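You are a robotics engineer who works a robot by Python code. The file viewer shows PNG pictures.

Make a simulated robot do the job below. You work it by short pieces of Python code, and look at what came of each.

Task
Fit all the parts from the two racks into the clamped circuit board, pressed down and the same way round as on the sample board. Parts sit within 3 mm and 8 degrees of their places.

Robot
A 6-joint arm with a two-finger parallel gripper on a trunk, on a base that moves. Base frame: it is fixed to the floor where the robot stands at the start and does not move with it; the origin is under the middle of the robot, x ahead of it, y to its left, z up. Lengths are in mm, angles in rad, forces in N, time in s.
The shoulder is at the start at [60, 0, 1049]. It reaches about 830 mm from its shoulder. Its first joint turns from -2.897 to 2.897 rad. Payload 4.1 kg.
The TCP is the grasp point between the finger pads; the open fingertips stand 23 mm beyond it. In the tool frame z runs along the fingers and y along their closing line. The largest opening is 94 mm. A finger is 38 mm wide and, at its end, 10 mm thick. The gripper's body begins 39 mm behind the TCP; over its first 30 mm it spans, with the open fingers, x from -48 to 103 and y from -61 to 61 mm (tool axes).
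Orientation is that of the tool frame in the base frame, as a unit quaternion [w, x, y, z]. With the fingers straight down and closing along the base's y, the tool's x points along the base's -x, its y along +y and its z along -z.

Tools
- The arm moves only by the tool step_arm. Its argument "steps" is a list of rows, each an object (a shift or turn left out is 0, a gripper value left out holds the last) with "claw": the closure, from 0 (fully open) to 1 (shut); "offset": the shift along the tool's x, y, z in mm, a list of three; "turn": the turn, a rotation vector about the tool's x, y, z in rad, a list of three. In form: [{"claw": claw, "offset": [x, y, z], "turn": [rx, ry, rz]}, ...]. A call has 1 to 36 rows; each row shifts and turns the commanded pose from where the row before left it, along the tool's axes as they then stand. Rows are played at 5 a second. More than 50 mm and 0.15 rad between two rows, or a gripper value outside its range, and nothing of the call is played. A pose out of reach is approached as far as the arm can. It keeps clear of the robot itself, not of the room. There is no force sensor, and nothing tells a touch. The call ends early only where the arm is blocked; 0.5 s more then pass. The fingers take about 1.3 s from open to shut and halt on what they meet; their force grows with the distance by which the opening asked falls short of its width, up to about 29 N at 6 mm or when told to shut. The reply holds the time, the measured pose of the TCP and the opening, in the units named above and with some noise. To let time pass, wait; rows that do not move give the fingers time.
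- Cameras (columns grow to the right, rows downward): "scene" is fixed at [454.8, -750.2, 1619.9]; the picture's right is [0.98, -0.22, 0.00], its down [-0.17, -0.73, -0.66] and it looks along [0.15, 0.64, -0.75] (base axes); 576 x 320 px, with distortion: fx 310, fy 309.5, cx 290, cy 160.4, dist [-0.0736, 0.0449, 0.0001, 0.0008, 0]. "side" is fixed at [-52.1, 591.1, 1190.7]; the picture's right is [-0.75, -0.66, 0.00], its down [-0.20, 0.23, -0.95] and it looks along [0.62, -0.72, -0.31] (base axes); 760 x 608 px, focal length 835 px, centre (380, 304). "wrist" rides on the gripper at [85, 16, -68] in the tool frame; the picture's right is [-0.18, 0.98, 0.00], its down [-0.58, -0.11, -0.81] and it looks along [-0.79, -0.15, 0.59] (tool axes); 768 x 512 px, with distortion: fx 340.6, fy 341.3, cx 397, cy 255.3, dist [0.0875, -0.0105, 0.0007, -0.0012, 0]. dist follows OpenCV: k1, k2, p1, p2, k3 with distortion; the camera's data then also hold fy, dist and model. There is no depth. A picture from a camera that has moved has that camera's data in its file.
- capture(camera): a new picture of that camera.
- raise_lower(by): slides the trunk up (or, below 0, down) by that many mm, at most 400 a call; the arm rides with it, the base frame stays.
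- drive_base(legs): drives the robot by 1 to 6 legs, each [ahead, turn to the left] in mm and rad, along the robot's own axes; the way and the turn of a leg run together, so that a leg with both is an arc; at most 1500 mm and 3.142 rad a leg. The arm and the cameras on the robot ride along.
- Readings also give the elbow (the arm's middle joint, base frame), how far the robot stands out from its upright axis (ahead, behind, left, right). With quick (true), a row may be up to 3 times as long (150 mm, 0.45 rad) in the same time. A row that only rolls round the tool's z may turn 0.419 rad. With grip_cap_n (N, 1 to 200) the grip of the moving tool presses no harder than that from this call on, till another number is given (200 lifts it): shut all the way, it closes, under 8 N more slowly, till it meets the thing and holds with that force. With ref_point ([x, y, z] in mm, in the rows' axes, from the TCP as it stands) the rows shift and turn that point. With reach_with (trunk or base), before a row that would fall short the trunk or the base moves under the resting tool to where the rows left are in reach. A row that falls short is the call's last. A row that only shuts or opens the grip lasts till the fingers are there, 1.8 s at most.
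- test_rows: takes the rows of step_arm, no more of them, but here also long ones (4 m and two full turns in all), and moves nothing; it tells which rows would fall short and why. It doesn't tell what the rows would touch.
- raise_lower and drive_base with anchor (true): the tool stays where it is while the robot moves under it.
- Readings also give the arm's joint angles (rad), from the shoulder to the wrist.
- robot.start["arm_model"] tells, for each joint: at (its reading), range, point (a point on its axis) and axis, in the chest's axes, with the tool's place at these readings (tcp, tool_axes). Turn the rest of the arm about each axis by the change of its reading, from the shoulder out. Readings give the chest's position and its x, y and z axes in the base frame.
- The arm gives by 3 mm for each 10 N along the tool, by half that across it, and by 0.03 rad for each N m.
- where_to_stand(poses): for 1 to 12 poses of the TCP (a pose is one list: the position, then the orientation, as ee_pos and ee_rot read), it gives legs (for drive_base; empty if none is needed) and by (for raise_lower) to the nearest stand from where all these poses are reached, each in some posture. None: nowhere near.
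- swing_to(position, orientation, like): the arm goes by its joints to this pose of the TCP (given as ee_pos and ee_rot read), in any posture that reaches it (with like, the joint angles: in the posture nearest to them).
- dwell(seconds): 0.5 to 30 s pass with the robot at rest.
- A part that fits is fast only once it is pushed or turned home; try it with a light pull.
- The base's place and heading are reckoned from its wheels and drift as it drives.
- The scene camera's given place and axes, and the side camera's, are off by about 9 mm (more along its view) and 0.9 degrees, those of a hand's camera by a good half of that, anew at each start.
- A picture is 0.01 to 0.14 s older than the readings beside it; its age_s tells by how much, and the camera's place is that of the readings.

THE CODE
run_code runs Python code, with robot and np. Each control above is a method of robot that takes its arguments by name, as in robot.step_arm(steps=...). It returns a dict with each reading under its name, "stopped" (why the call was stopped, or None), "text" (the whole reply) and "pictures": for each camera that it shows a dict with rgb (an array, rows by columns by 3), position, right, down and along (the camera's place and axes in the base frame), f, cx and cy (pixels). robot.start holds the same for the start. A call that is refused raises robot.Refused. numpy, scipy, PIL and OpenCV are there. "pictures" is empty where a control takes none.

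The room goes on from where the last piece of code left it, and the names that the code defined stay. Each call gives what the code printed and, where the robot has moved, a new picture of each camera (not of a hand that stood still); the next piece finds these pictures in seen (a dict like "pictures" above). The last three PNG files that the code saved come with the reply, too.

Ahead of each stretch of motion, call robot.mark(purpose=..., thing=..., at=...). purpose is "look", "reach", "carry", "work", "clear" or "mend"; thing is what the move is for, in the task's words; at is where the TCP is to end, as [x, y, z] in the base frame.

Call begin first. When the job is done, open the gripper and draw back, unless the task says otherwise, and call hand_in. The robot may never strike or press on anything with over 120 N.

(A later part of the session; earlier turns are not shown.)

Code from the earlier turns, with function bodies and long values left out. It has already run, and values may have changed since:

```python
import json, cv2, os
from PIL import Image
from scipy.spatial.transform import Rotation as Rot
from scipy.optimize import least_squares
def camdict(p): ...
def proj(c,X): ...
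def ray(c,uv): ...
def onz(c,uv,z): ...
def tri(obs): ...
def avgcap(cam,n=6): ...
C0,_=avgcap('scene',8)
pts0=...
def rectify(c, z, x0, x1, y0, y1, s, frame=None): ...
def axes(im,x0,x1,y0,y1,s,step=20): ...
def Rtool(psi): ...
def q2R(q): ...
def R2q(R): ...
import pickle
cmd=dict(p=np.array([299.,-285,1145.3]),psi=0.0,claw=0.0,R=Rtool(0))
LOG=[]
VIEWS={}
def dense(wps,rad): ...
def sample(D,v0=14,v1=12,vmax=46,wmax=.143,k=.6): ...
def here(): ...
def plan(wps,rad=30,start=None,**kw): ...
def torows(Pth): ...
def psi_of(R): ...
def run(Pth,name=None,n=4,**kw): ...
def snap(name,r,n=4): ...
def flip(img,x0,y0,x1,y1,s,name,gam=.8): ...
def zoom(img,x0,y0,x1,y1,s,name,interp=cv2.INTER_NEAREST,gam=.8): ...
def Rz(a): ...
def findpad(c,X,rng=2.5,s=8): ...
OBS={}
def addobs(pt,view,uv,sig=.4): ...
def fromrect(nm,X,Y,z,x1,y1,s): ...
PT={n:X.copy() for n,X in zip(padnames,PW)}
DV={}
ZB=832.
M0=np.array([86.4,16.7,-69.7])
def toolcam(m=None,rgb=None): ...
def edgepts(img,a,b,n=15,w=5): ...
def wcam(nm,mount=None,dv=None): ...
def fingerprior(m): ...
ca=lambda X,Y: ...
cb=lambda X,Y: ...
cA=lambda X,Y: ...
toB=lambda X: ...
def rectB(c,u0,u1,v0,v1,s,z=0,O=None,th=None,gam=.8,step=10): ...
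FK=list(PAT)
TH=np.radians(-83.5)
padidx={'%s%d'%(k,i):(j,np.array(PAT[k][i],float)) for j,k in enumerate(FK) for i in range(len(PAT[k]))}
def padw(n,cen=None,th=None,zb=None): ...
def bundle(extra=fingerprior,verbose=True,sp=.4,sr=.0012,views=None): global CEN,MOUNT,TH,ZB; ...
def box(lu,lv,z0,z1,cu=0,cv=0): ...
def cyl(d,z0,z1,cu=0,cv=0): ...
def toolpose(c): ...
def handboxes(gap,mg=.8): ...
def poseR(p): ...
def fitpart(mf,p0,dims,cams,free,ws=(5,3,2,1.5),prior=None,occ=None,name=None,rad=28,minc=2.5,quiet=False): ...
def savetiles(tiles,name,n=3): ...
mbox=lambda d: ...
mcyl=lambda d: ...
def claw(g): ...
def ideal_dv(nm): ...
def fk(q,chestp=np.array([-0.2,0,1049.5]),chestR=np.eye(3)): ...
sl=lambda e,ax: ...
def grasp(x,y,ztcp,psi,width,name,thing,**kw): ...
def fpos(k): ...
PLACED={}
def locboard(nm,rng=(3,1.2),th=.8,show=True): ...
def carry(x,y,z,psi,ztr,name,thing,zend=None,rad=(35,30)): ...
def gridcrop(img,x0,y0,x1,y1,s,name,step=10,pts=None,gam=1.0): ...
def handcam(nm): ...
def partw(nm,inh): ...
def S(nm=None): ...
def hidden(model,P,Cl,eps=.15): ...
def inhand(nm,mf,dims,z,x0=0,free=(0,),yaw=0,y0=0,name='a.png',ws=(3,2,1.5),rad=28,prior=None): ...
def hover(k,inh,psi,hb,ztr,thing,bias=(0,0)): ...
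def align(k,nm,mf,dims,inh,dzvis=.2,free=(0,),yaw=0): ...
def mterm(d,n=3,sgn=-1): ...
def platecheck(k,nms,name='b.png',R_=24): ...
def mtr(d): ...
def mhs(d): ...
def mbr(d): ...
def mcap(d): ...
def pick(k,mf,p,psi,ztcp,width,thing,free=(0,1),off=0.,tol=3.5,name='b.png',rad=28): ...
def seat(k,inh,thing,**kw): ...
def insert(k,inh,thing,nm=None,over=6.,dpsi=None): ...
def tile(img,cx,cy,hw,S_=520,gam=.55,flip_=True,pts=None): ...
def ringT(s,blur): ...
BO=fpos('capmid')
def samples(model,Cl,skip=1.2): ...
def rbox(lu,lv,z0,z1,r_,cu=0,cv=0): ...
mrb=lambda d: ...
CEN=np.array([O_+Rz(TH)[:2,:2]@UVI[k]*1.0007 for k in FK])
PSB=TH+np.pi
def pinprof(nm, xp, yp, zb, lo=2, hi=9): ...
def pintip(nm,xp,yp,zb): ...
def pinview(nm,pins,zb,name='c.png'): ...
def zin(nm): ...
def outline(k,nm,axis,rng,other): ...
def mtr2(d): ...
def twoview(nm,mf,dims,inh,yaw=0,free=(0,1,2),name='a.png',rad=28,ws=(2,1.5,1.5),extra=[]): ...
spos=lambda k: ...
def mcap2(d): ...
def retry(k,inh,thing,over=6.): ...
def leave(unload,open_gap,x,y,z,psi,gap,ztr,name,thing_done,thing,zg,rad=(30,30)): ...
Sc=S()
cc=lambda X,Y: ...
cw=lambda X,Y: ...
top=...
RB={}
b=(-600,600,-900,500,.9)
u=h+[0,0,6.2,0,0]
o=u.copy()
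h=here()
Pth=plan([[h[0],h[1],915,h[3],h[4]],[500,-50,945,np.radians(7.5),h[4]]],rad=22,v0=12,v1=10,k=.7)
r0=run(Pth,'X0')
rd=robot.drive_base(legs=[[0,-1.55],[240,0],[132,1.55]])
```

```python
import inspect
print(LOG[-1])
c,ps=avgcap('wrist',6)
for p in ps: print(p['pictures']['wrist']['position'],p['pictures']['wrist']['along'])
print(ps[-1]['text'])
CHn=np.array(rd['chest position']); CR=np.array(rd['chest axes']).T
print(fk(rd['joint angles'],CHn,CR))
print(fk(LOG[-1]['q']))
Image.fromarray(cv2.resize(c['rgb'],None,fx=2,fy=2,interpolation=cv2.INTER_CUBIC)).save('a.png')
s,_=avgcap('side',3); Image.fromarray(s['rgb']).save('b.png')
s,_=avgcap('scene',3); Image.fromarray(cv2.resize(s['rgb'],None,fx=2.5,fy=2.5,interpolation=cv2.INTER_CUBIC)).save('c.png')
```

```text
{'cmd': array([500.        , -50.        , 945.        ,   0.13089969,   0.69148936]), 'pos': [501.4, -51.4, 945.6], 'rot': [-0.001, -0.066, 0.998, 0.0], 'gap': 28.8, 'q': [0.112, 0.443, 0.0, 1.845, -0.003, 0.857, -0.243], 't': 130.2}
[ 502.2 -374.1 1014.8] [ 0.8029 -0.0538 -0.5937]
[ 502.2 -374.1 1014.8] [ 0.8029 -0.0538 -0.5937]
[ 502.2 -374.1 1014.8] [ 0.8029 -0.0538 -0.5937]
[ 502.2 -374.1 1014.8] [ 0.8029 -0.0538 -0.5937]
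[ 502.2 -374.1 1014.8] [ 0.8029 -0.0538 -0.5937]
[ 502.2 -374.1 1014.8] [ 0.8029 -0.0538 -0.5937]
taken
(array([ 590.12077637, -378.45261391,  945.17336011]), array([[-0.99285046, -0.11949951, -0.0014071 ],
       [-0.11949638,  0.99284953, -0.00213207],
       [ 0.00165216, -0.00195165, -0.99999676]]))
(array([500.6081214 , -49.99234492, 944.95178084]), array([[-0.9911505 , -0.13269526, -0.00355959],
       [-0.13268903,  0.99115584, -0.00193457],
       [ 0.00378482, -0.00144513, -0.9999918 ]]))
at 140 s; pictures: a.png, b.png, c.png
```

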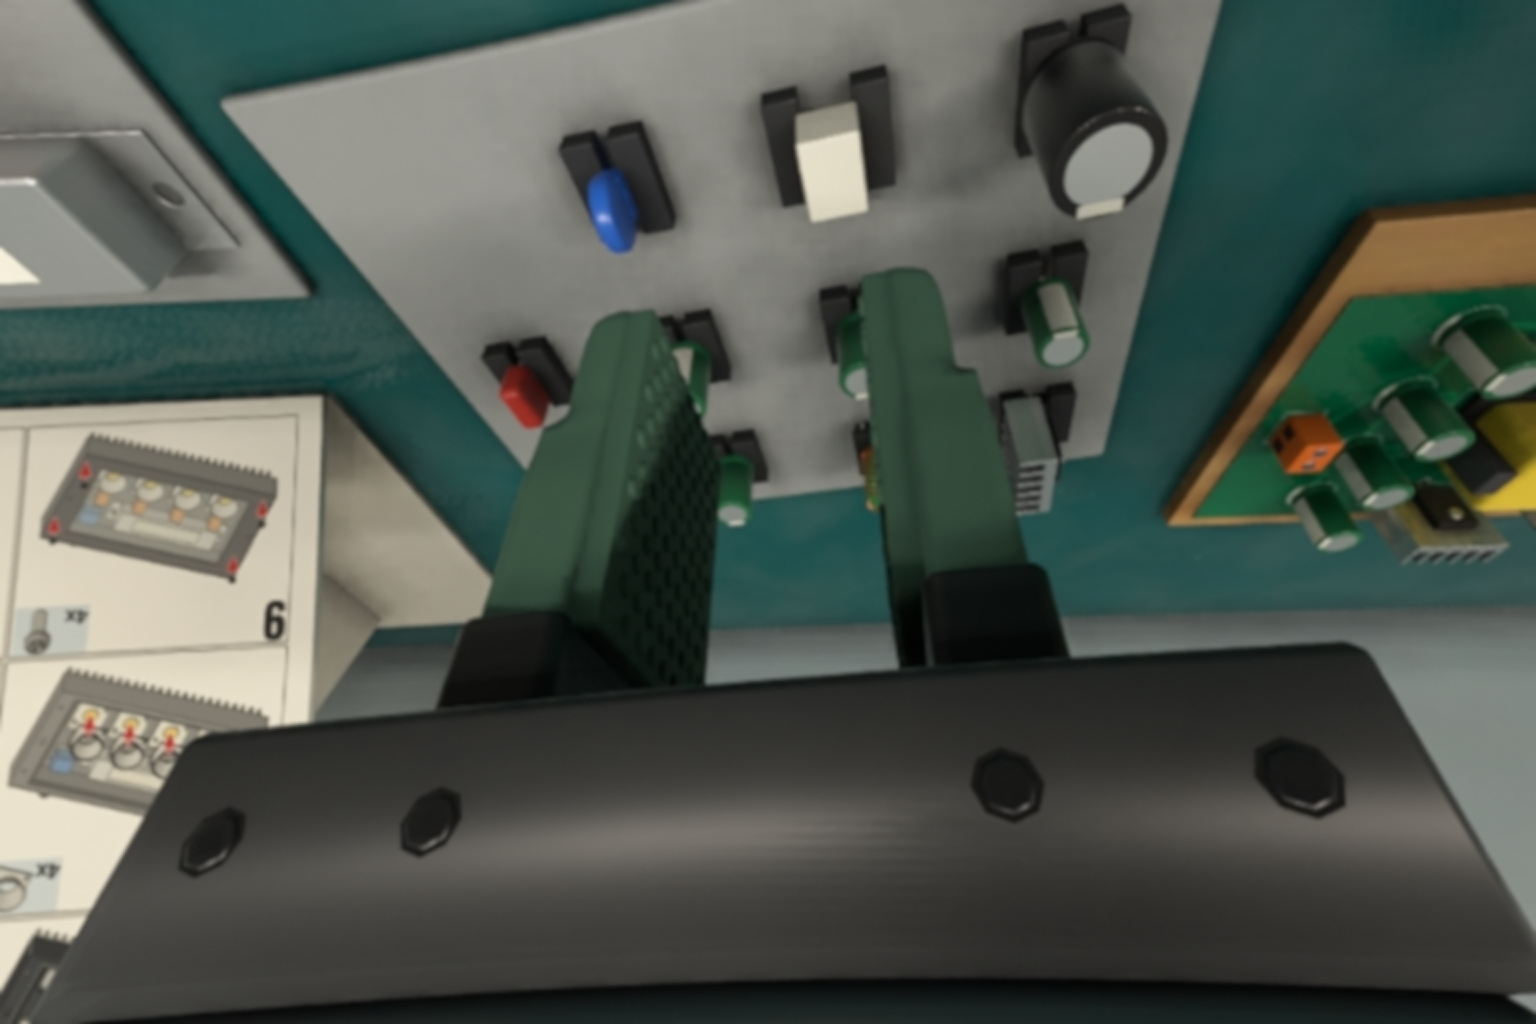

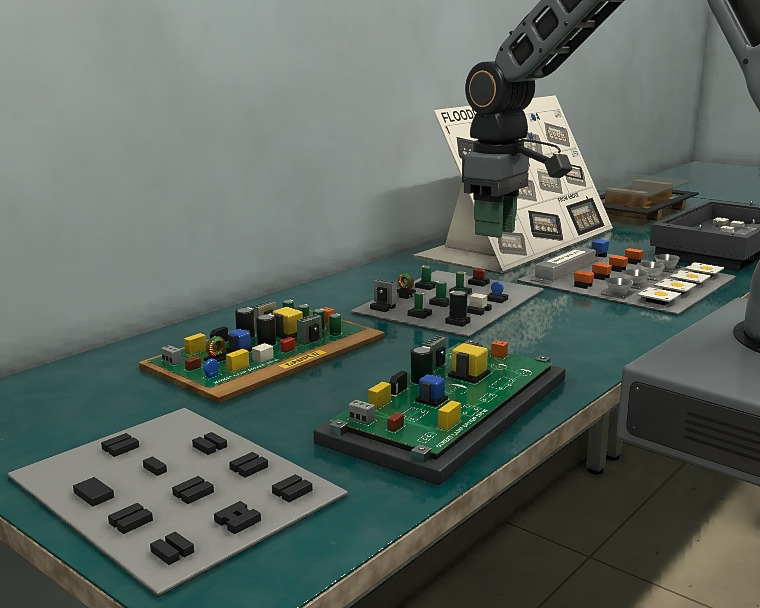

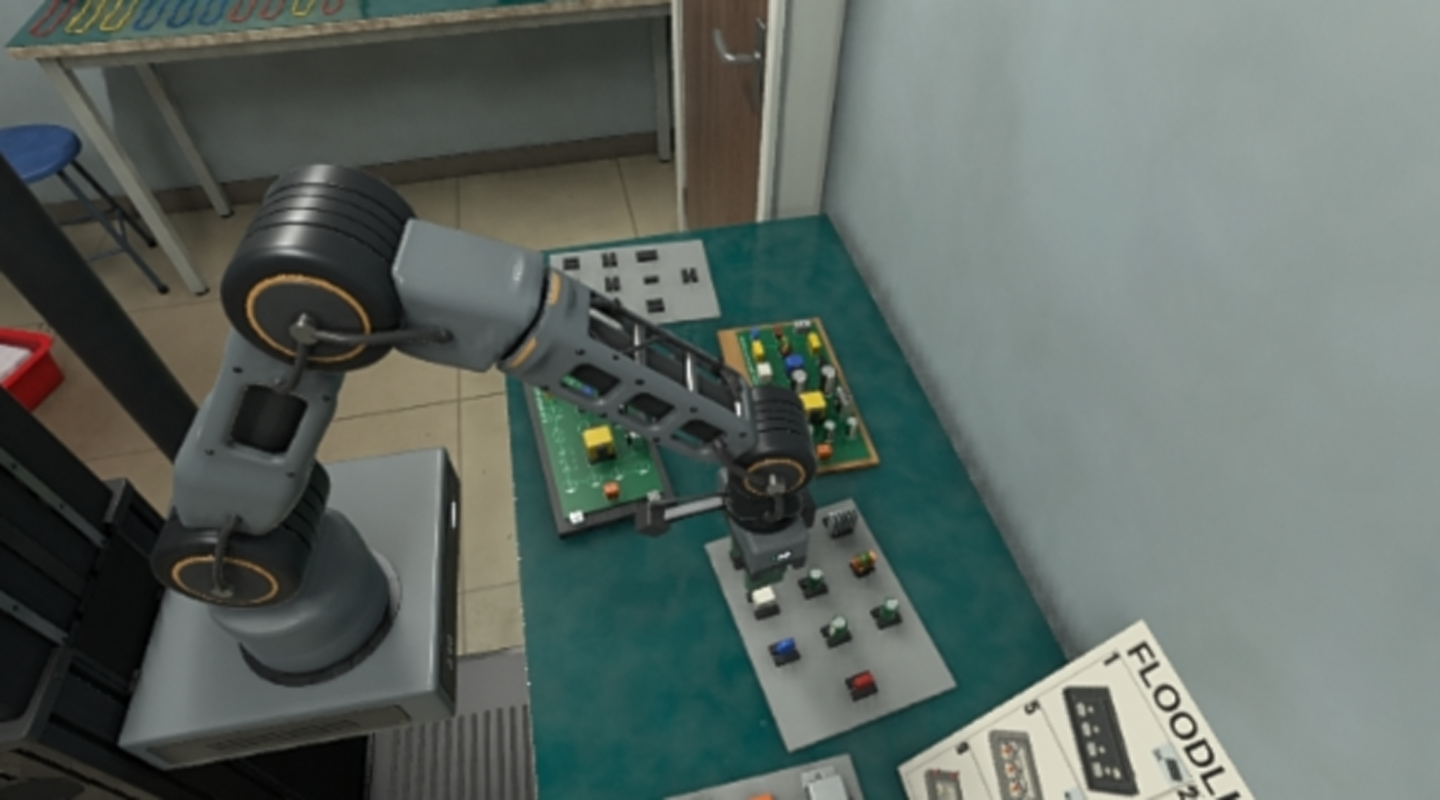

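```python
print({k:np.round(v,1).tolist() for k,v in PT.items()})
print({k:list(v.keys()) for k,v in OBS.items() if k not in padidx})
print(M0)
cmd['p']=np.array([589.2,-379.0,945.]); cmd['psi']=0.1175; cmd['R']=Rtool(cmd['psi'])
snap('B0',rd,8)
c=wcam('B0'); print(toolpose(c))
im=cv2.resize(c['rgb'],None,fx=2,fy=2,interpolation=cv2.INTER_CUBIC)
for k,X in list(RB.items())+list(PT.items()):
    if (X-c['C'])@c['R'][2]<20: continue
    u=proj(c,X)*2+.5
    if abs(u).max()<3000: cv2.circle(im,tuple(int(x) for x in u),3,(255,0,255),-1); cv2.putText(im,k,(int(u[0])+4,int(u[1])),0,.4,(255,255,0),1)
Image.fromarray(im).save('a.png')
```

```text
{'grey0': [473.5, 31.1, 823.8], 'grey1': [466.0, 30.2, 823.8], 'grey2': [458.5, 29.3, 823.8], 'yfar0': [475.9, 0.7, 823.8], 'yfar1': [477.5, -19.0, 823.8], 'bridge0': [476.0, -42.4, 832.0], 'bridge1': [483.2, -47.4, 823.8], 'bridge2': [484.1, -54.9, 823.8], 'capfar0': [480.8, -81.9, 823.8], 'capfar1': [475.8, -94.4, 832.0], 'hsfar0': [491.0, -116.6, 823.8], 'hsfar1': [487.9, -129.4, 823.8], 'hsfar2': [493.8, -141.3, 823.8], 'g40': [498.2, -165.9, 823.8], 'g41': [493.4, -176.2, 832.0], 'g30': [467.8, -169.5, 823.8], 'g31': [462.4, -179.6, 832.0], 'g20': [437.9, -172.9, 823.8], 'g21': [432.4, -183.0, 832.0], 'g10': [407.1, -176.3, 823.8], 'g11': [401.4, -186.4, 832.0], 'orange0': [460.4, -204.1, 823.8], 'orange1': [453.1, -205.0, 823.8], 'fuse0': [428.0, 26.8, 823.8], 'fuse1': [429.3, 16.9, 823.8], 'toroid0': [438.7, -3.1, 823.8], 'toroid1': [440.8, -23.2, 823.8], 'toroid2': [428.8, -4.2, 823.8], 'toroid3': [430.9, -24.4, 823.8], 'blue0': [449.3, -43.8, 823.8], 'blue1': [451.0, -58.7, 823.8], 'blue2': [431.4, -45.8, 823.8], 'blue3': [433.0, -60.8, 823.8], 'capmid0': [439.1, -86.7, 823.8], 'capmid1': [434.0, -99.2, 832.0], 'trafo0': [463.1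, -119.7, 823.8], 'trafo1': [465.9, -144.6, 823.8], 'trafo2': [435.1, -123.0, 823.8], 'trafo3': [438.1, -147.8, 823.8], 'var0': [392.7, 21.6, 823.8], 'var1': [393.2, 13.9, 823.8], 'ynear0': [391.8, -8.2, 823.8], 'ynear1': [394.2, -28.4, 823.8], 'relay0': [396.6, -49.8, 823.8], 'relay1': [403.3, -64.2, 823.8], 'relay2': [393.4, -65.3, 823.8], 'red0': [399.1, -88.8, 823.8], 'red1': [400.8, -103.7, 823.8], 'hsnear0': [403.4, -126.5, 823.8], 'hsnear1': [400.4, -139.5, 823.8], 'hsnear2': [406.3, -151.5, 823.8], 's_fr': [796.3, -204.0, 805.7], 's_l1': [664.8, -103.2, 803.1], 's_l2': [651.1, -103.9, 804.1], 's_o1': [735.6, -189.8, 825.8], 's_o2': [728.1, -189.8, 825.9], 's_g1': [686.6, -159.0, 834.6], 's_g2': [717.8, -159.3, 834.4], 's_g3': [748.0, -159.8, 834.6], 's_oo1': [723.5, -197.1, 808.0], 's_oo2': [724.2, -181.7, 807.0], 's_hp': [684.4, -116.8, 806.7], 's_r1': [702.4, -19.9, 820.6], 's_r2': [698.4, -50.2, 826.8], 's_t': [716.4, -139.0, 808.1], 's_b': [723.5, -49.3, 806.0], 'a_cap': [508.0, 271.8, 848.1], 'a_caps': [507.5, 261.5, 848.2], 'a_o1': [449.6, 274.1, 829.0], 'a_o2': [441.9, 274.5, 829.2], 'a_y1': [635.2, 216.8, 832.0], 'a_y2': [624.6, 217.2, 831.9], 'a_y3': [623.2, 191.4, 831.7], 'a_y4': [633.9, 191.1, 831.9], 'a_h1': [441.7, 228.4, 844.0], 'a_h2': [440.6, 196.2, 844.0], 'a_g1': [572.3, 144.5, 829.1], 'a_g2': [564.2, 145.0, 829.2], 'a_g3': [556.3, 145.4, 829.3], 'a_fb': [494.5, 223.9, 811.1], 'a_ob': [432.9, 262.8, 811.0], 'a_hb': [426.6, 198.9, 811.3]}
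{'s_fr': ['L3', 'L2'], 's_l1': ['L3', 'L2'], 's_l2': ['L3', 'L2'], 's_o1': ['L3', 'L2'], 's_o2': ['L3', 'L2'], 's_g1': ['L3', 'L2', 'S'], 's_g2': ['L3', 'L2', 'S'], 's_g3': ['L3', 'L2', 'S'], 's_oo1': ['L3', 'L2'], 's_oo2': ['L3', 'L2'], 's_hp': ['L3', 'L2'], 's_r1': ['L3', 'L2'], 's_t': ['L3', 'L2'], 's_b': ['L3', 'L2'], 'a_cap': ['S', 'A0'], 'a_caps': ['S', 'A0'], 'a_o1': ['S', 'A0'], 'a_o2': ['S', 'A0'], 'a_y1': ['S', 'A0'], 'a_y2': ['S', 'A0'], 'a_y3': ['S', 'A0'], 'a_y4': ['S', 'A0'], 'a_h1': ['S', 'A0'], 'a_h2': ['S', 'A0'], 'a_g1': ['S', 'A0'], 'a_g2': ['S', 'A0'], 'a_g3': ['S', 'A0'], 'a_fb': ['S', 'A0'], 'a_ob': ['S', 'A0'], 'a_hb': ['S', 'A0']}
[ 86.4  16.7 -69.7]
(array([[-0.99287848, -0.11908125, -0.00346085],
       [-0.11907361,  0.99288268, -0.00233543],
       [ 0.00371432, -0.00190671, -0.99999128]]), array([ 589.73213662, -380.55596051,  944.81153214]))
at 140 s; pictures: a.png
```

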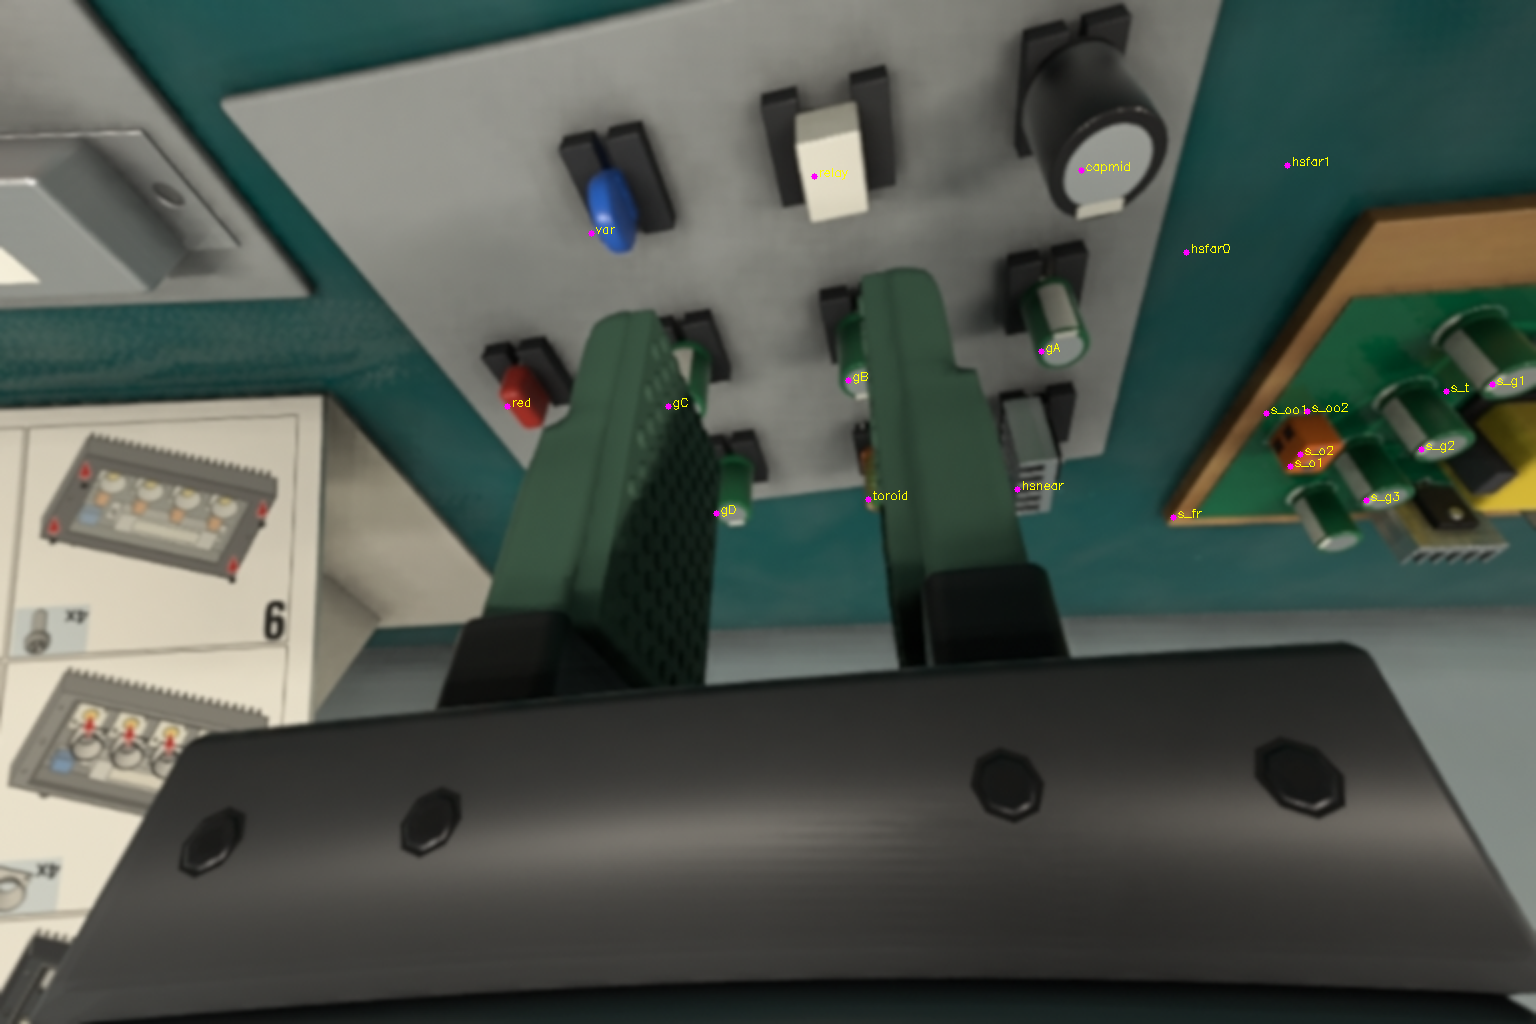

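```python
c=VIEWS['B0']
savetiles([tile(c['rgb'],x/2,y/2,45,flip_=False,gam=.8) for x,y in[(1108,150),(834,165),(1060,330),(1440,420),(1320,480),(610,200)]],'a.png')
cor={'capmid':(1108,164),'relay':(834,177),'gA':(1063,349),'gD':(735,514),'s_g1':(1518,381),'s_g2':(1444,445),'s_g3':(1388,495),'s_fr':(1169,523)}
X=np.array([RB[k] if k in RB else PT[k] for k in cor]); U=(np.array(list(cor.values()))-.5)/2
s=least_squares(lambda d:np.r_[(proj(wcam('B0',dv=d),X)-U).ravel(),d[2]/1,d[3:5]/.002,d[5]/.02],np.zeros(6),loss='soft_l1')
print(np.round(s.x[:3],2),np.degrees(s.x[3:])); print(np.round(s.fun,1))
```

```text
[-0.07 -5.64 -0.03] [ 0.03109676  0.01857676 -0.36371567]
[-0.2  1.2  1.  -0.9 -0.6  0.2 -1.5 -0.2 -0.1 -0.7  0.2  0.2 -0.2  1.4 10.2 -3.8 -0.   0.3  0.2 -0.3]
at 140 s; pictures: a.png
```

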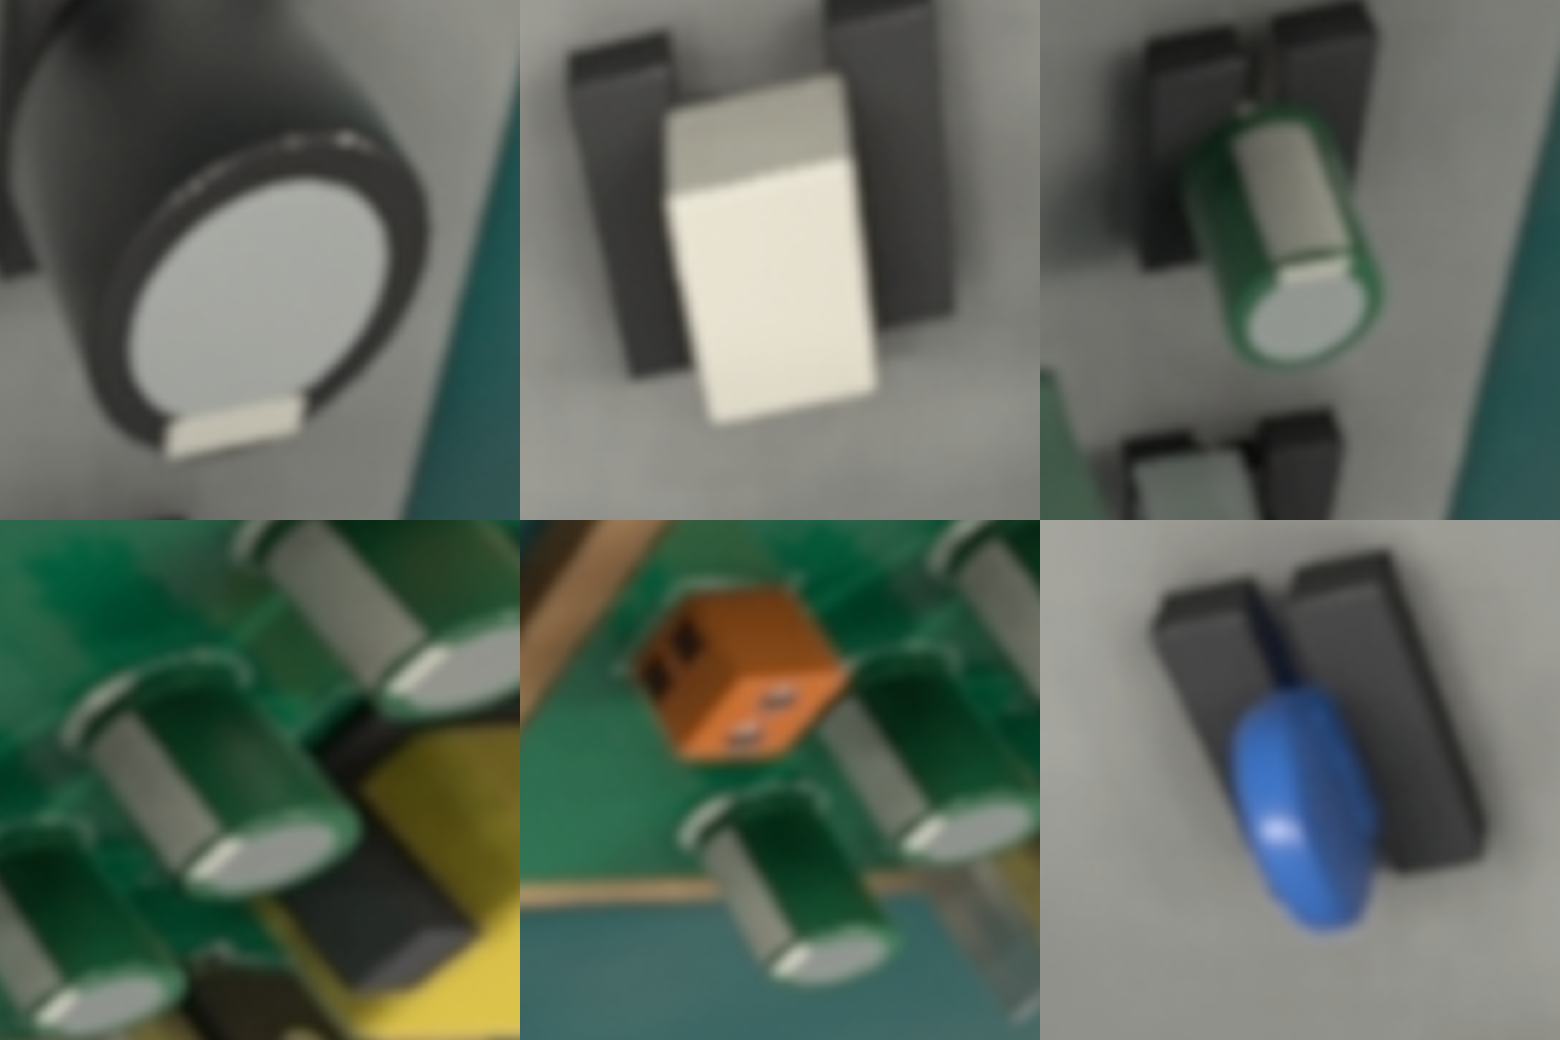

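```python
G=dict(R=np.eye(3),t=np.zeros(3)); ST2=['B0']
def xf(c,R,t):
    c['C']=R@c['C']+t; c['R']=c['R']@R.T; c['T']=R@c['T']+t; c['Rt']=R@c['Rt']
def applyG(dth,piv,dt):
    R=Rz(dth); piv=np.r_[piv[:2],0]; t=piv-R@piv+np.array(dt,float)
    G['t']=R@G['t']+t; G['R']=R@G['R']
    for nm in ST2:
        c=VIEWS[nm]; xf(c,R,t); c['cmd']=np.r_[R@c['cmd'][:3]+t,c['cmd'][3]+dth,c['cmd'][4]]
    cmd['p']=R@cmd['p']+t; cmd['psi']+=dth; cmd['R']=Rtool(cmd['psi'])
def snap(name,r,n=4):
    c,_=avgcap('wrist',n)
    c['T']=np.array(r['ee_pos']); c['Rt']=q2R(r['ee_rot']); c['gap']=r['finger_gap']; c['q']=r['joint angles']; c['cmd']=np.array(here())
    xf(c,G['R'],G['t']); c['side']=avgcap('side',2)[0]['rgb']
    VIEWS[name]=c; DV[name]=np.zeros(6)
    if name not in ST2: ST2.append(name)
    pickle.dump(c,open('view_%s.pkl'%name,'wb'))
def run(Pth,name=None,n=4,**kw):
    Pth=np.array(Pth,float)
    for i in range(0,len(Pth),36):
        part=Pth[i:i+36]
        r=robot.step_arm(steps=torows(part),**kw)
        w=part[-1]; cmd.update(p=w[:3].copy(),psi=w[3],claw=w[4],R=Rtool(w[3]))
        pos=G['R']@np.array(r['ee_pos'])+G['t']; Rm=G['R']@q2R(r['ee_rot'])
        LOG.append(dict(cmd=w.copy(),pos=pos,rot=r['ee_rot'],gap=r['finger_gap'],q=r['joint angles'],t=r['t']))
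        print('rows',len(part),'t',r['t'],'cmd',np.round(w,2),'err',np.round(pos-w[:3],1),'rot err deg',np.round(np.degrees(Rot.from_matrix(Rm@cmd['R'].T).as_rotvec()),2),'gap',r['finger_gap'],'stopped',r['stopped'])
        if r['stopped']: print(r['text']); raise RuntimeError('stopped')
    if name: snap(name,r,n)
    return r
cmd['p']=np.array([589.4,-380.7,945.]); cmd['psi']=0.118; cmd['R']=Rtool(cmd['psi']); VIEWS['B0']['cmd']=np.array(here())
applyG(np.radians(-.33),np.array([590,-380.]),[0,-5.6,0]); print(cmd)
c=wcam('B0')
# which earlier views see rack B?
for nm in VIEWS:
    cc=wcam(nm); X=RB['relay']; 
    if (X-cc['C'])@cc['R'][2]>20:
        u=proj(cc,X); Yc=(X-cc['C'])@cc['R'].T
        if 0<u[0]<768 and 0<u[1]<512 and np.hypot(*Yc[:2])<1.5*Yc[2]: print(nm,np.round(u),np.round(cc['C']))
pr=fitpart(mbox,[604,-373.5,812,np.radians(7.5),0,0],[21,16,15],[c,S('B0')],(0,1,3,6,7,8),name='a.png')
# rack plate edges
for a,b in [((224,101),(690,0)),((224,101),(520,465)),((1220,2),(1103,454))]:
    A=onz(c,(np.array(a)-.5)/2,804); B=onz(c,(np.array(b)-.5)/2,804); print(np.round(A,1),np.round(B,1),np.degrees(np.arctan2(*(B-A)[1::-1])))
```

```text
{'p': array([ 589.39597826, -386.29653266,  945.        ]), 'psi': np.float64(0.1122404134684187), 'claw': np.float64(0.6914893617021276), 'R': array([[-0.99370765, -0.1120049 ,  0.        ],
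       [-0.1120049 ,  0.99370765,  0.        ],
       [ 0.        ,  0.        , -1.        ]])}
W0 [374. 211.] [ 221. -269. 1206.]
L1 [185. 251.] [ 306. -136. 1061.]
H_grey [524. 415.] [473. 109. 925.]
D_grey [526. 424.] [472. 111. 917.]
U_grey [527. 426.] [472. 111. 914.]
P_grey [527. 426.] [472. 111. 914.]
A_orange [573. 433.] [466. 350. 943.]
G_orange [582. 460.] [464. 351. 904.]
B0 [418.  87.] [ 510. -379. 1006.]
fit pos [ 605.11 -374.29  812.  ] yaw 7.85 tilt [0. 0.] dims [21.07 16.38 15.08] n [82, 80] med res 0.12
[ 590.4 -534.4  804. ] [ 572.8 -407.7  804. ] 97.93373984690933
[ 590.4 -534.4  804. ] [ 738.8 -516.9  804. ] 6.703795647925969
[ 583.6 -280.1  804. ] [ 749.1 -257.   804. ] 7.939173559677739
at 140 s; pictures: a.png
```

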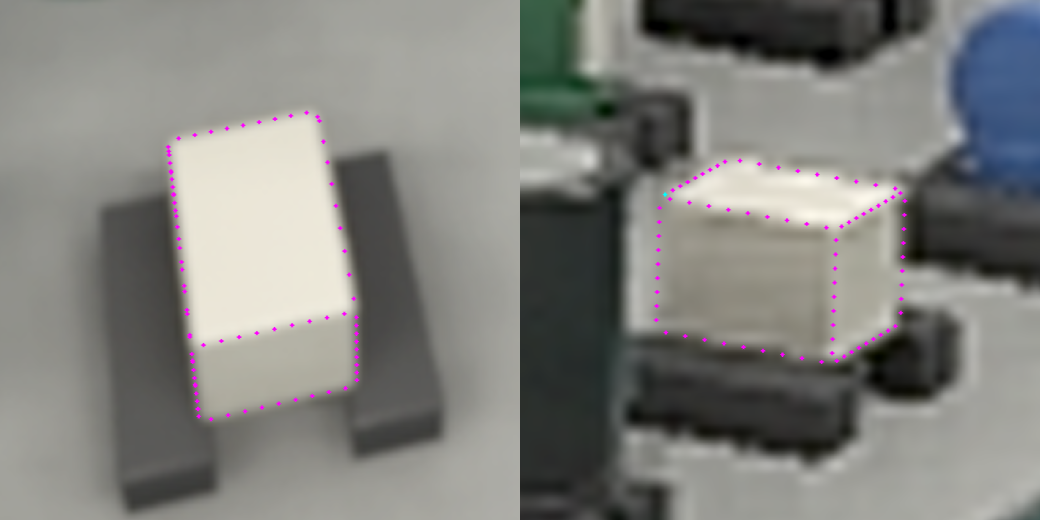

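```python
for k in ['fuse','grey','orange','ynear','yfar','bridge','blue','capfar','hsfar']:
    print(k,'A',np.round(VIEWS['A_'+k]['cmd'],1) if 'A_'+k in VIEWS else None,'G',np.round(VIEWS['G_'+k]['cmd'],1),VIEWS['G_'+k]['gap'],'H',np.round(VIEWS['H_'+k]['cmd'],1))
PSR=np.radians(7.85)
robot.mark(purpose='reach',thing='relay',at=[604.3,-374.5,841.])
r=run(plan([[604.3,-374.5,872,PSR,cmd['claw']]],v0=14,v1=8,k=.6),'A_relay')
c=wcam('A_relay'); print(np.round(toolpose(c)[1],2))
pr2=fitpart(mbox,pr[:6],pr[6:],[c],(0,1,3),name='a.png')
pr3=fitpart(mbox,pr[:6],pr[6:],[c,wcam('B0')],(0,1,2,3,6,7,8),name='b.png')
```

```text
fuse A None G [505.3 208.6 840.2   1.5   1. ] 7.8 H [428.6  22.1 863.5   1.7   1. ]
grey A [565.4 143.4 878.    1.5   0.6] G [563.5 143.7 843.    1.5   0.8] 22.7 H [466.1  29.2 866.1  -1.5   0.8]
orange A [445.8 274.1 882.   -1.6   0.7] G [444.8 273.6 843.   -1.6   0.9] 14.9 H [ 456.5 -202.9  865.2    1.7    0.9]
ynear A [439.7 150.4 882.    1.5   0.8] G [440.  147.7 844.    1.5   1. ] 10.0 H [391.8 -19.  866.5   1.7   1. ]
yfar A [629.  203.2 884.    1.5   0.7] G [627.8 201.9 844.    1.5   1. ] 10.2 H [475.3  -9.1 867.2   1.7   1. ]
bridge A [502.3 146.2 882.    1.5   0.8] G [502.  146.4 843.    1.5   1. ] 6.9 H [481.3 -46.4 868.6   1.7   1. ]
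blue A [566.8 205.8 885.    1.5   0.6] G [566.2 206.8 846.    1.5   0.9] 22.0 H [440.1 -51.3 872.6   1.7   0.9]
capfar A [507.2 270.7 893.    1.5   0.6] G [507.2 270.3 856.    1.5   0.8] 23.4 H [480.5 -86.  885.6   1.7   0.8]
hsfar A [446.9 211.8 892.    1.5   0.7] G [446.7 211.6 860.5   1.5   0.9] 12.0 H [ 495.4 -128.4  882.1    1.7    0.9]
rows 4 t 140.8 cmd [ 604.3  -374.5   872.      0.14    0.69] err [ 0.3 -0.8 -0.6] rot err deg [-0.25  0.33  0.08] gap 28.8 stopped None
[ 604.45 -375.56  870.76]
fit pos [ 605.5  -374.34  812.  ] yaw 7.17 tilt [0. 0.] dims [21.07 16.38 15.08] n [79] med res 0.26
fit pos [ 604.11 -374.28  813.91] yaw 7.72 tilt [0. 0.] dims [20.8  16.03 15.08] n [79, 82] med res 0.15
at 141 s; pictures: scene, wrist, side, a.png, b.png
```

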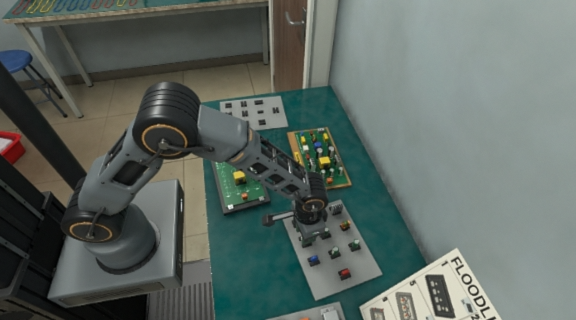

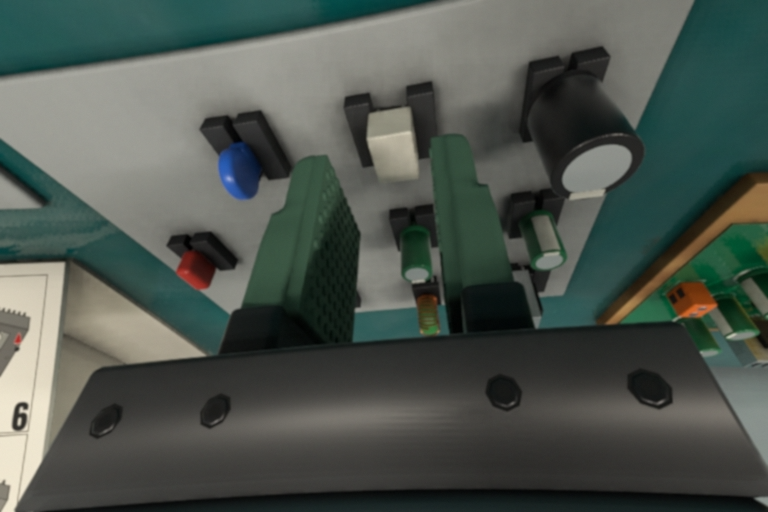

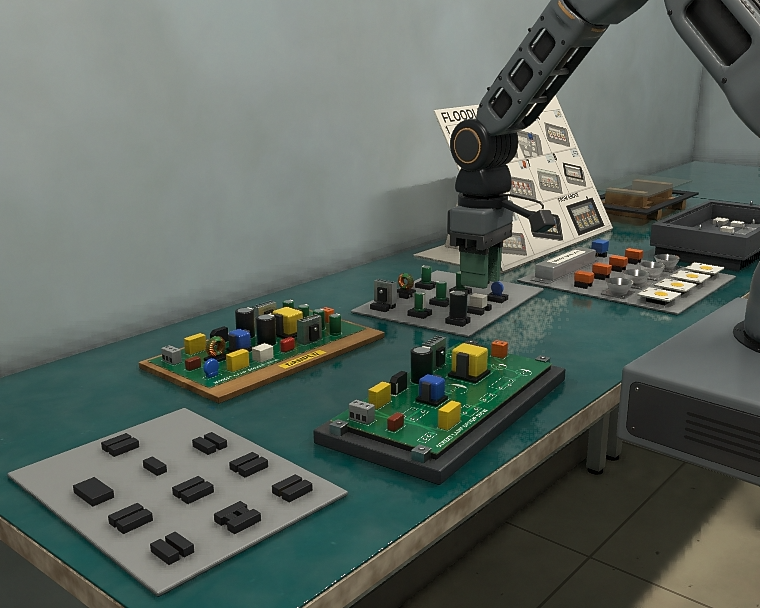

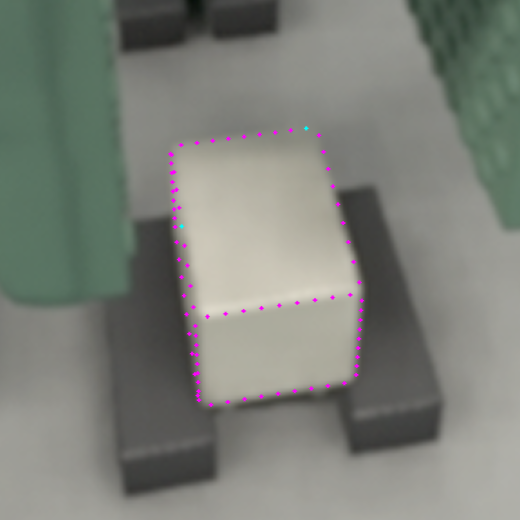

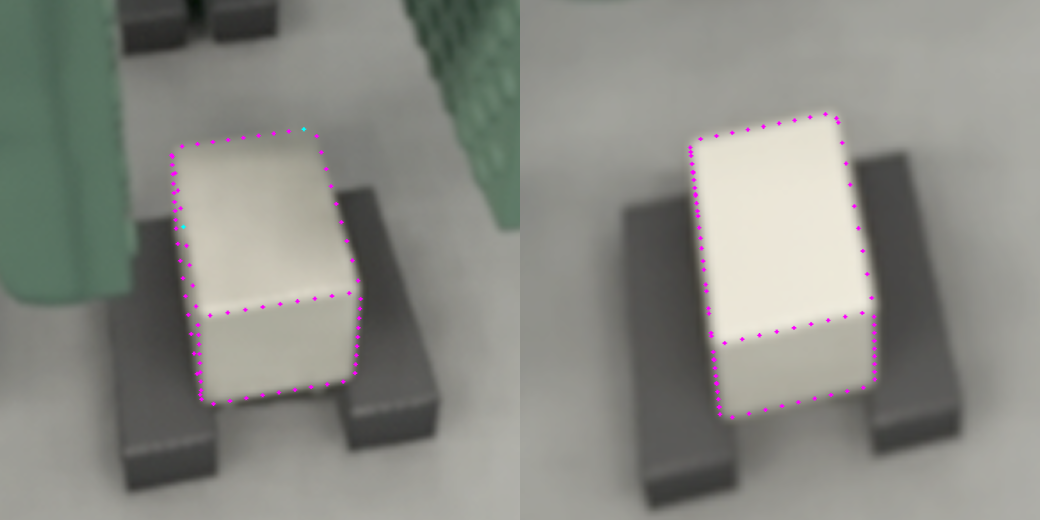

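```python
DR=[21,16,15,.6]
p=np.r_[604.9,-374.3,812.2,np.radians(7.7),0,0,DR]
PSR=np.radians(7.65)
q=pick('relay',mrb,p,PSR,841.,16,'relay')
zin=813.15-841
pi_=inhand('G_relay',mrb,DR,zin+.2,0,free=(0,1,2,3))
pi2=inhand('G_relay',mrb,DR,zin+.2,0,free=(0,1))
pinview('G_relay',[(pi2[0]-7.5,5),(pi2[0]-7.5,0),(pi2[0]-7.5,-5)],zin)
```

```text
fit pos [ 605.12 -374.4   811.86] yaw 7.70 tilt [0. 0.] dims [21.  16.  15.   0.6] n [48] med res 0.24
part - TCP [0.67 1.16]
rows 4 t 142.5 cmd [ 604.97 -373.34  841.      0.13    0.93] err [ 0.6 -0.5 -0.3] rot err deg [-0.13  0.22 -0.18] gap 15.0 stopped None
fit pos [ -1.45   0.61 -26.07] yaw 1.60 tilt [0. 0.] dims [21.  16.  15.   0.6] n [18] med res 0.09
fit pos [ -0.13   0.09 -27.65] yaw 0.00 tilt [0. 0.] dims [21.  16.  15.   0.6] n [15] med res 0.34
at 143 s; pictures: scene, wrist, side, b.png, a.png, c.png
```

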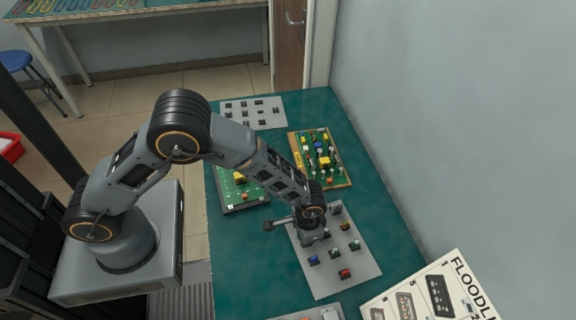

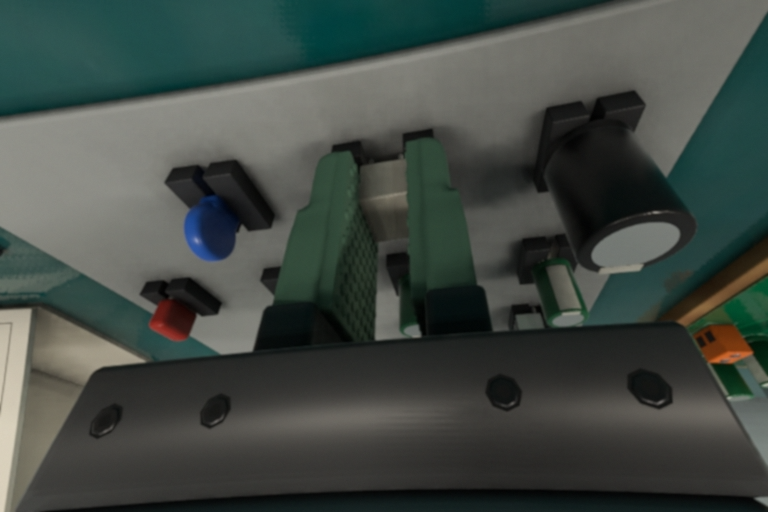

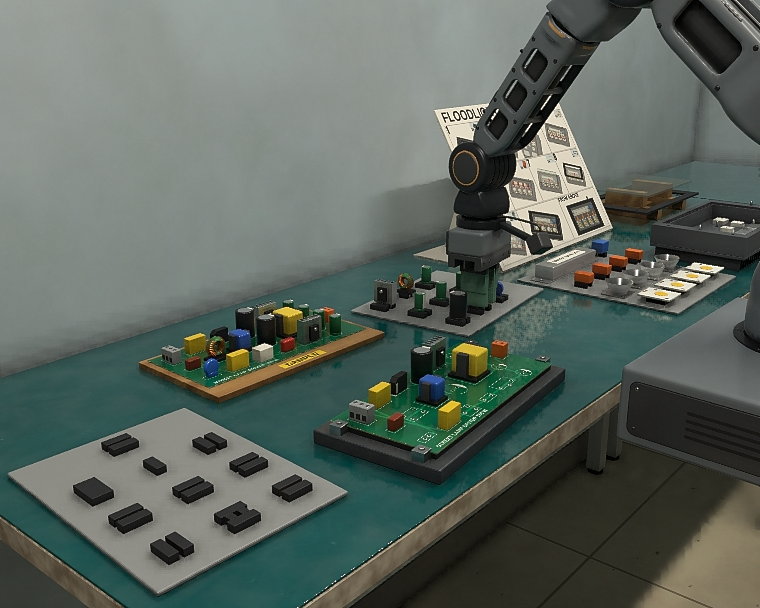

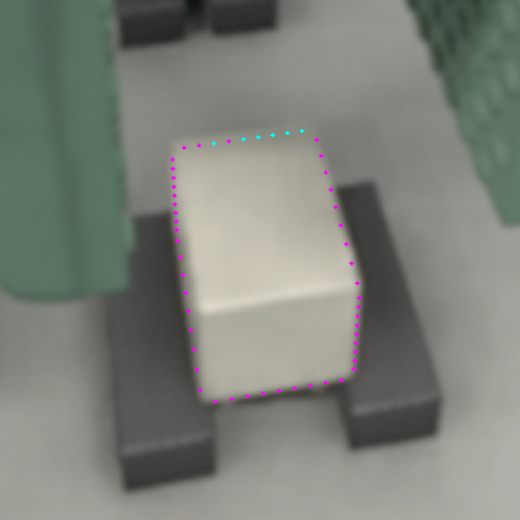

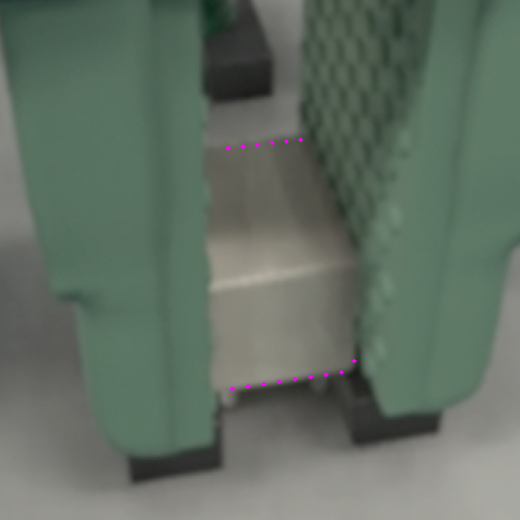

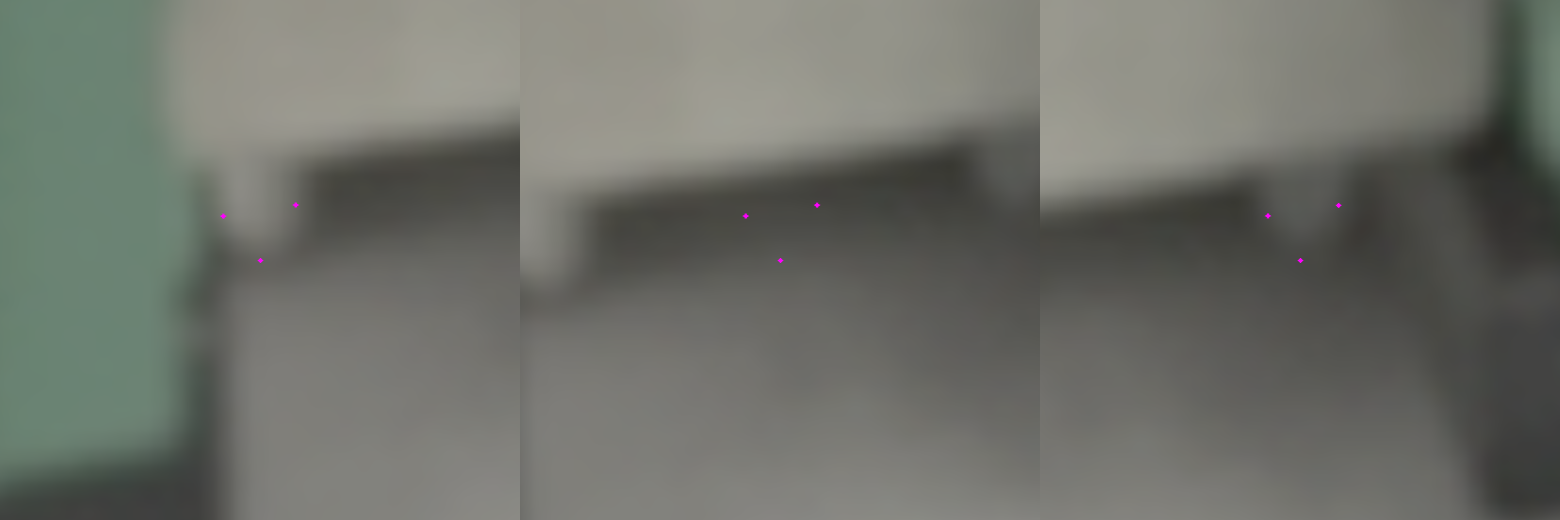

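```python
k='relay'; inh=np.array([-.1,.1,zin])
T=fpos(k)-Rz(PSB)@inh
r=carry(T[0]-.6,T[1]+.3,T[2]+18,PSB,905,'H_'+k,'relay',T[2])
platecheck(k,['H_'+k],'p.png',R_=40)
```

```text
rows 15 t 145.9 cmd [396.67 -56.28 868.65   1.69   0.93] err [ 0.7  0.4 -0.3] rot err deg [-0.09  0.24 -0.1 ] gap 15.0 stopped None
at 146 s; pictures: scene, wrist, side, p.png
```

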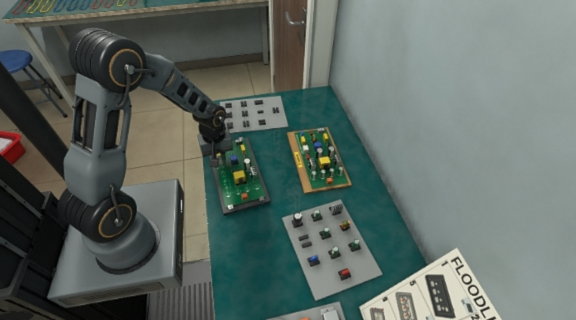

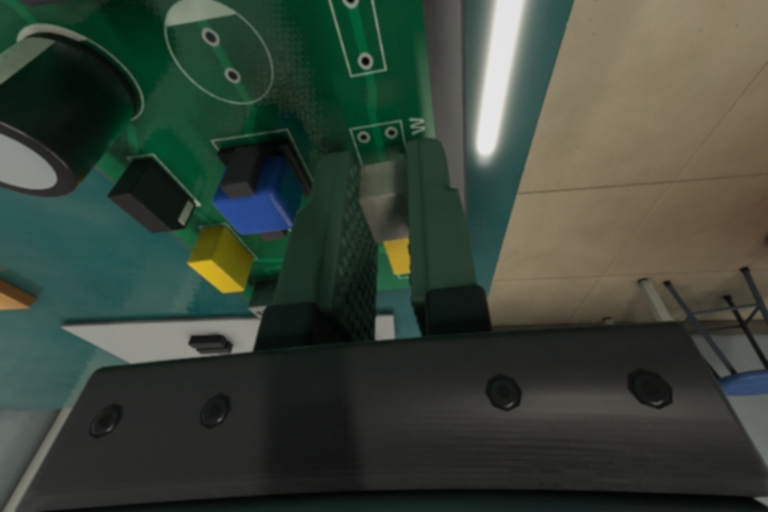

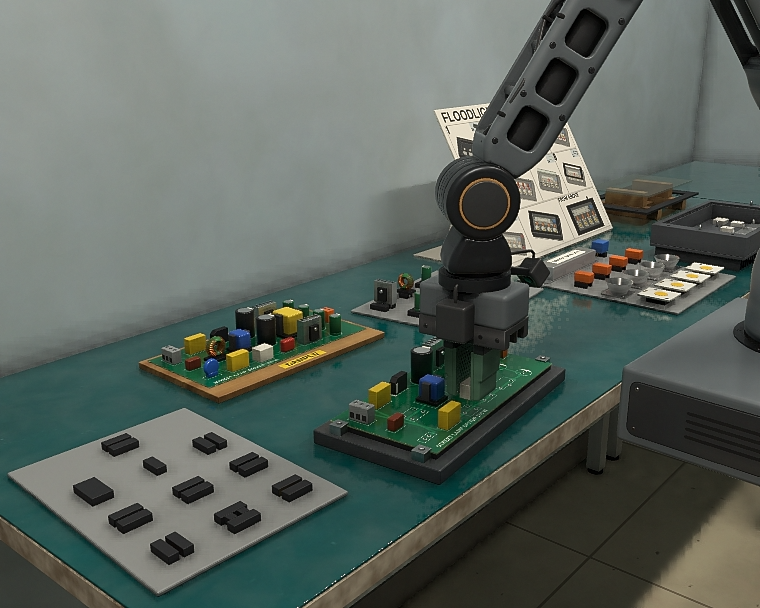

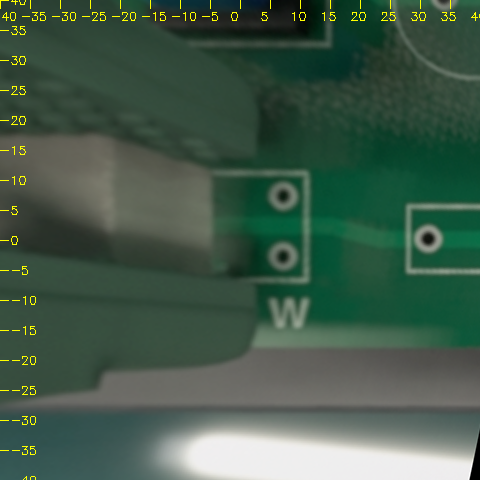

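```python
print([ (n,np.round(toolpose(wcam(n))[1])) for n in ['L1','L2','L3']])
ims=[rectB(wcam(n),-140,135,-65,72,5) for n in ['L2','L3']]
Image.fromarray(np.vstack(ims)).save('a.png')
print(BO,FK); print(np.round((np.c_[CEN,np.full(20,ZB)]-BO)@Rz(TH),2))
```

```text
[('L1', array([ 387., -140., 1000.])), ('L2', array([ 641., -185.,  934.])), ('L3', array([ 627., -171.,  931.]))]
[439.5084674  -90.97824865 822.79856409] ['grey', 'yfar', 'bridge', 'capfar', 'hsfar', 'orange', 'fuse', 'toroid', 'blue', 'capmid', 'trafo', 'var', 'ynear', 'relay', 'red', 'hsnear', 'g1', 'g2', 'g3', 'g4']
[[-118.07   40.04    0.  ]
 [ -78.04   46.04    0.  ]
 [ -39.01   48.05    0.  ]
 [   0.01   42.04    0.  ]
 [  43.04   52.05    0.  ]
 [ 114.09    4.02    0.  ]
 [-114.07    2.01    0.  ]
 [ -78.04    4.02    0.  ]
 [ -39.01    6.02    0.  ]
 [   0.01    0.01    0.  ]
 [  43.04    6.02    0.  ]
 [-114.07  -34.01    0.  ]
 [ -78.04  -38.01    0.  ]
 [ -39.01  -38.01    0.  ]
 [   0.01  -40.02    0.  ]
 [  43.04  -36.01    0.  ]
 [  84.07  -42.02    0.  ]
 [  84.07  -11.      0.  ]
 [  84.07   19.03    0.  ]
 [  84.07   50.05    0.  ]]
at 146 s; pictures: a.png
```

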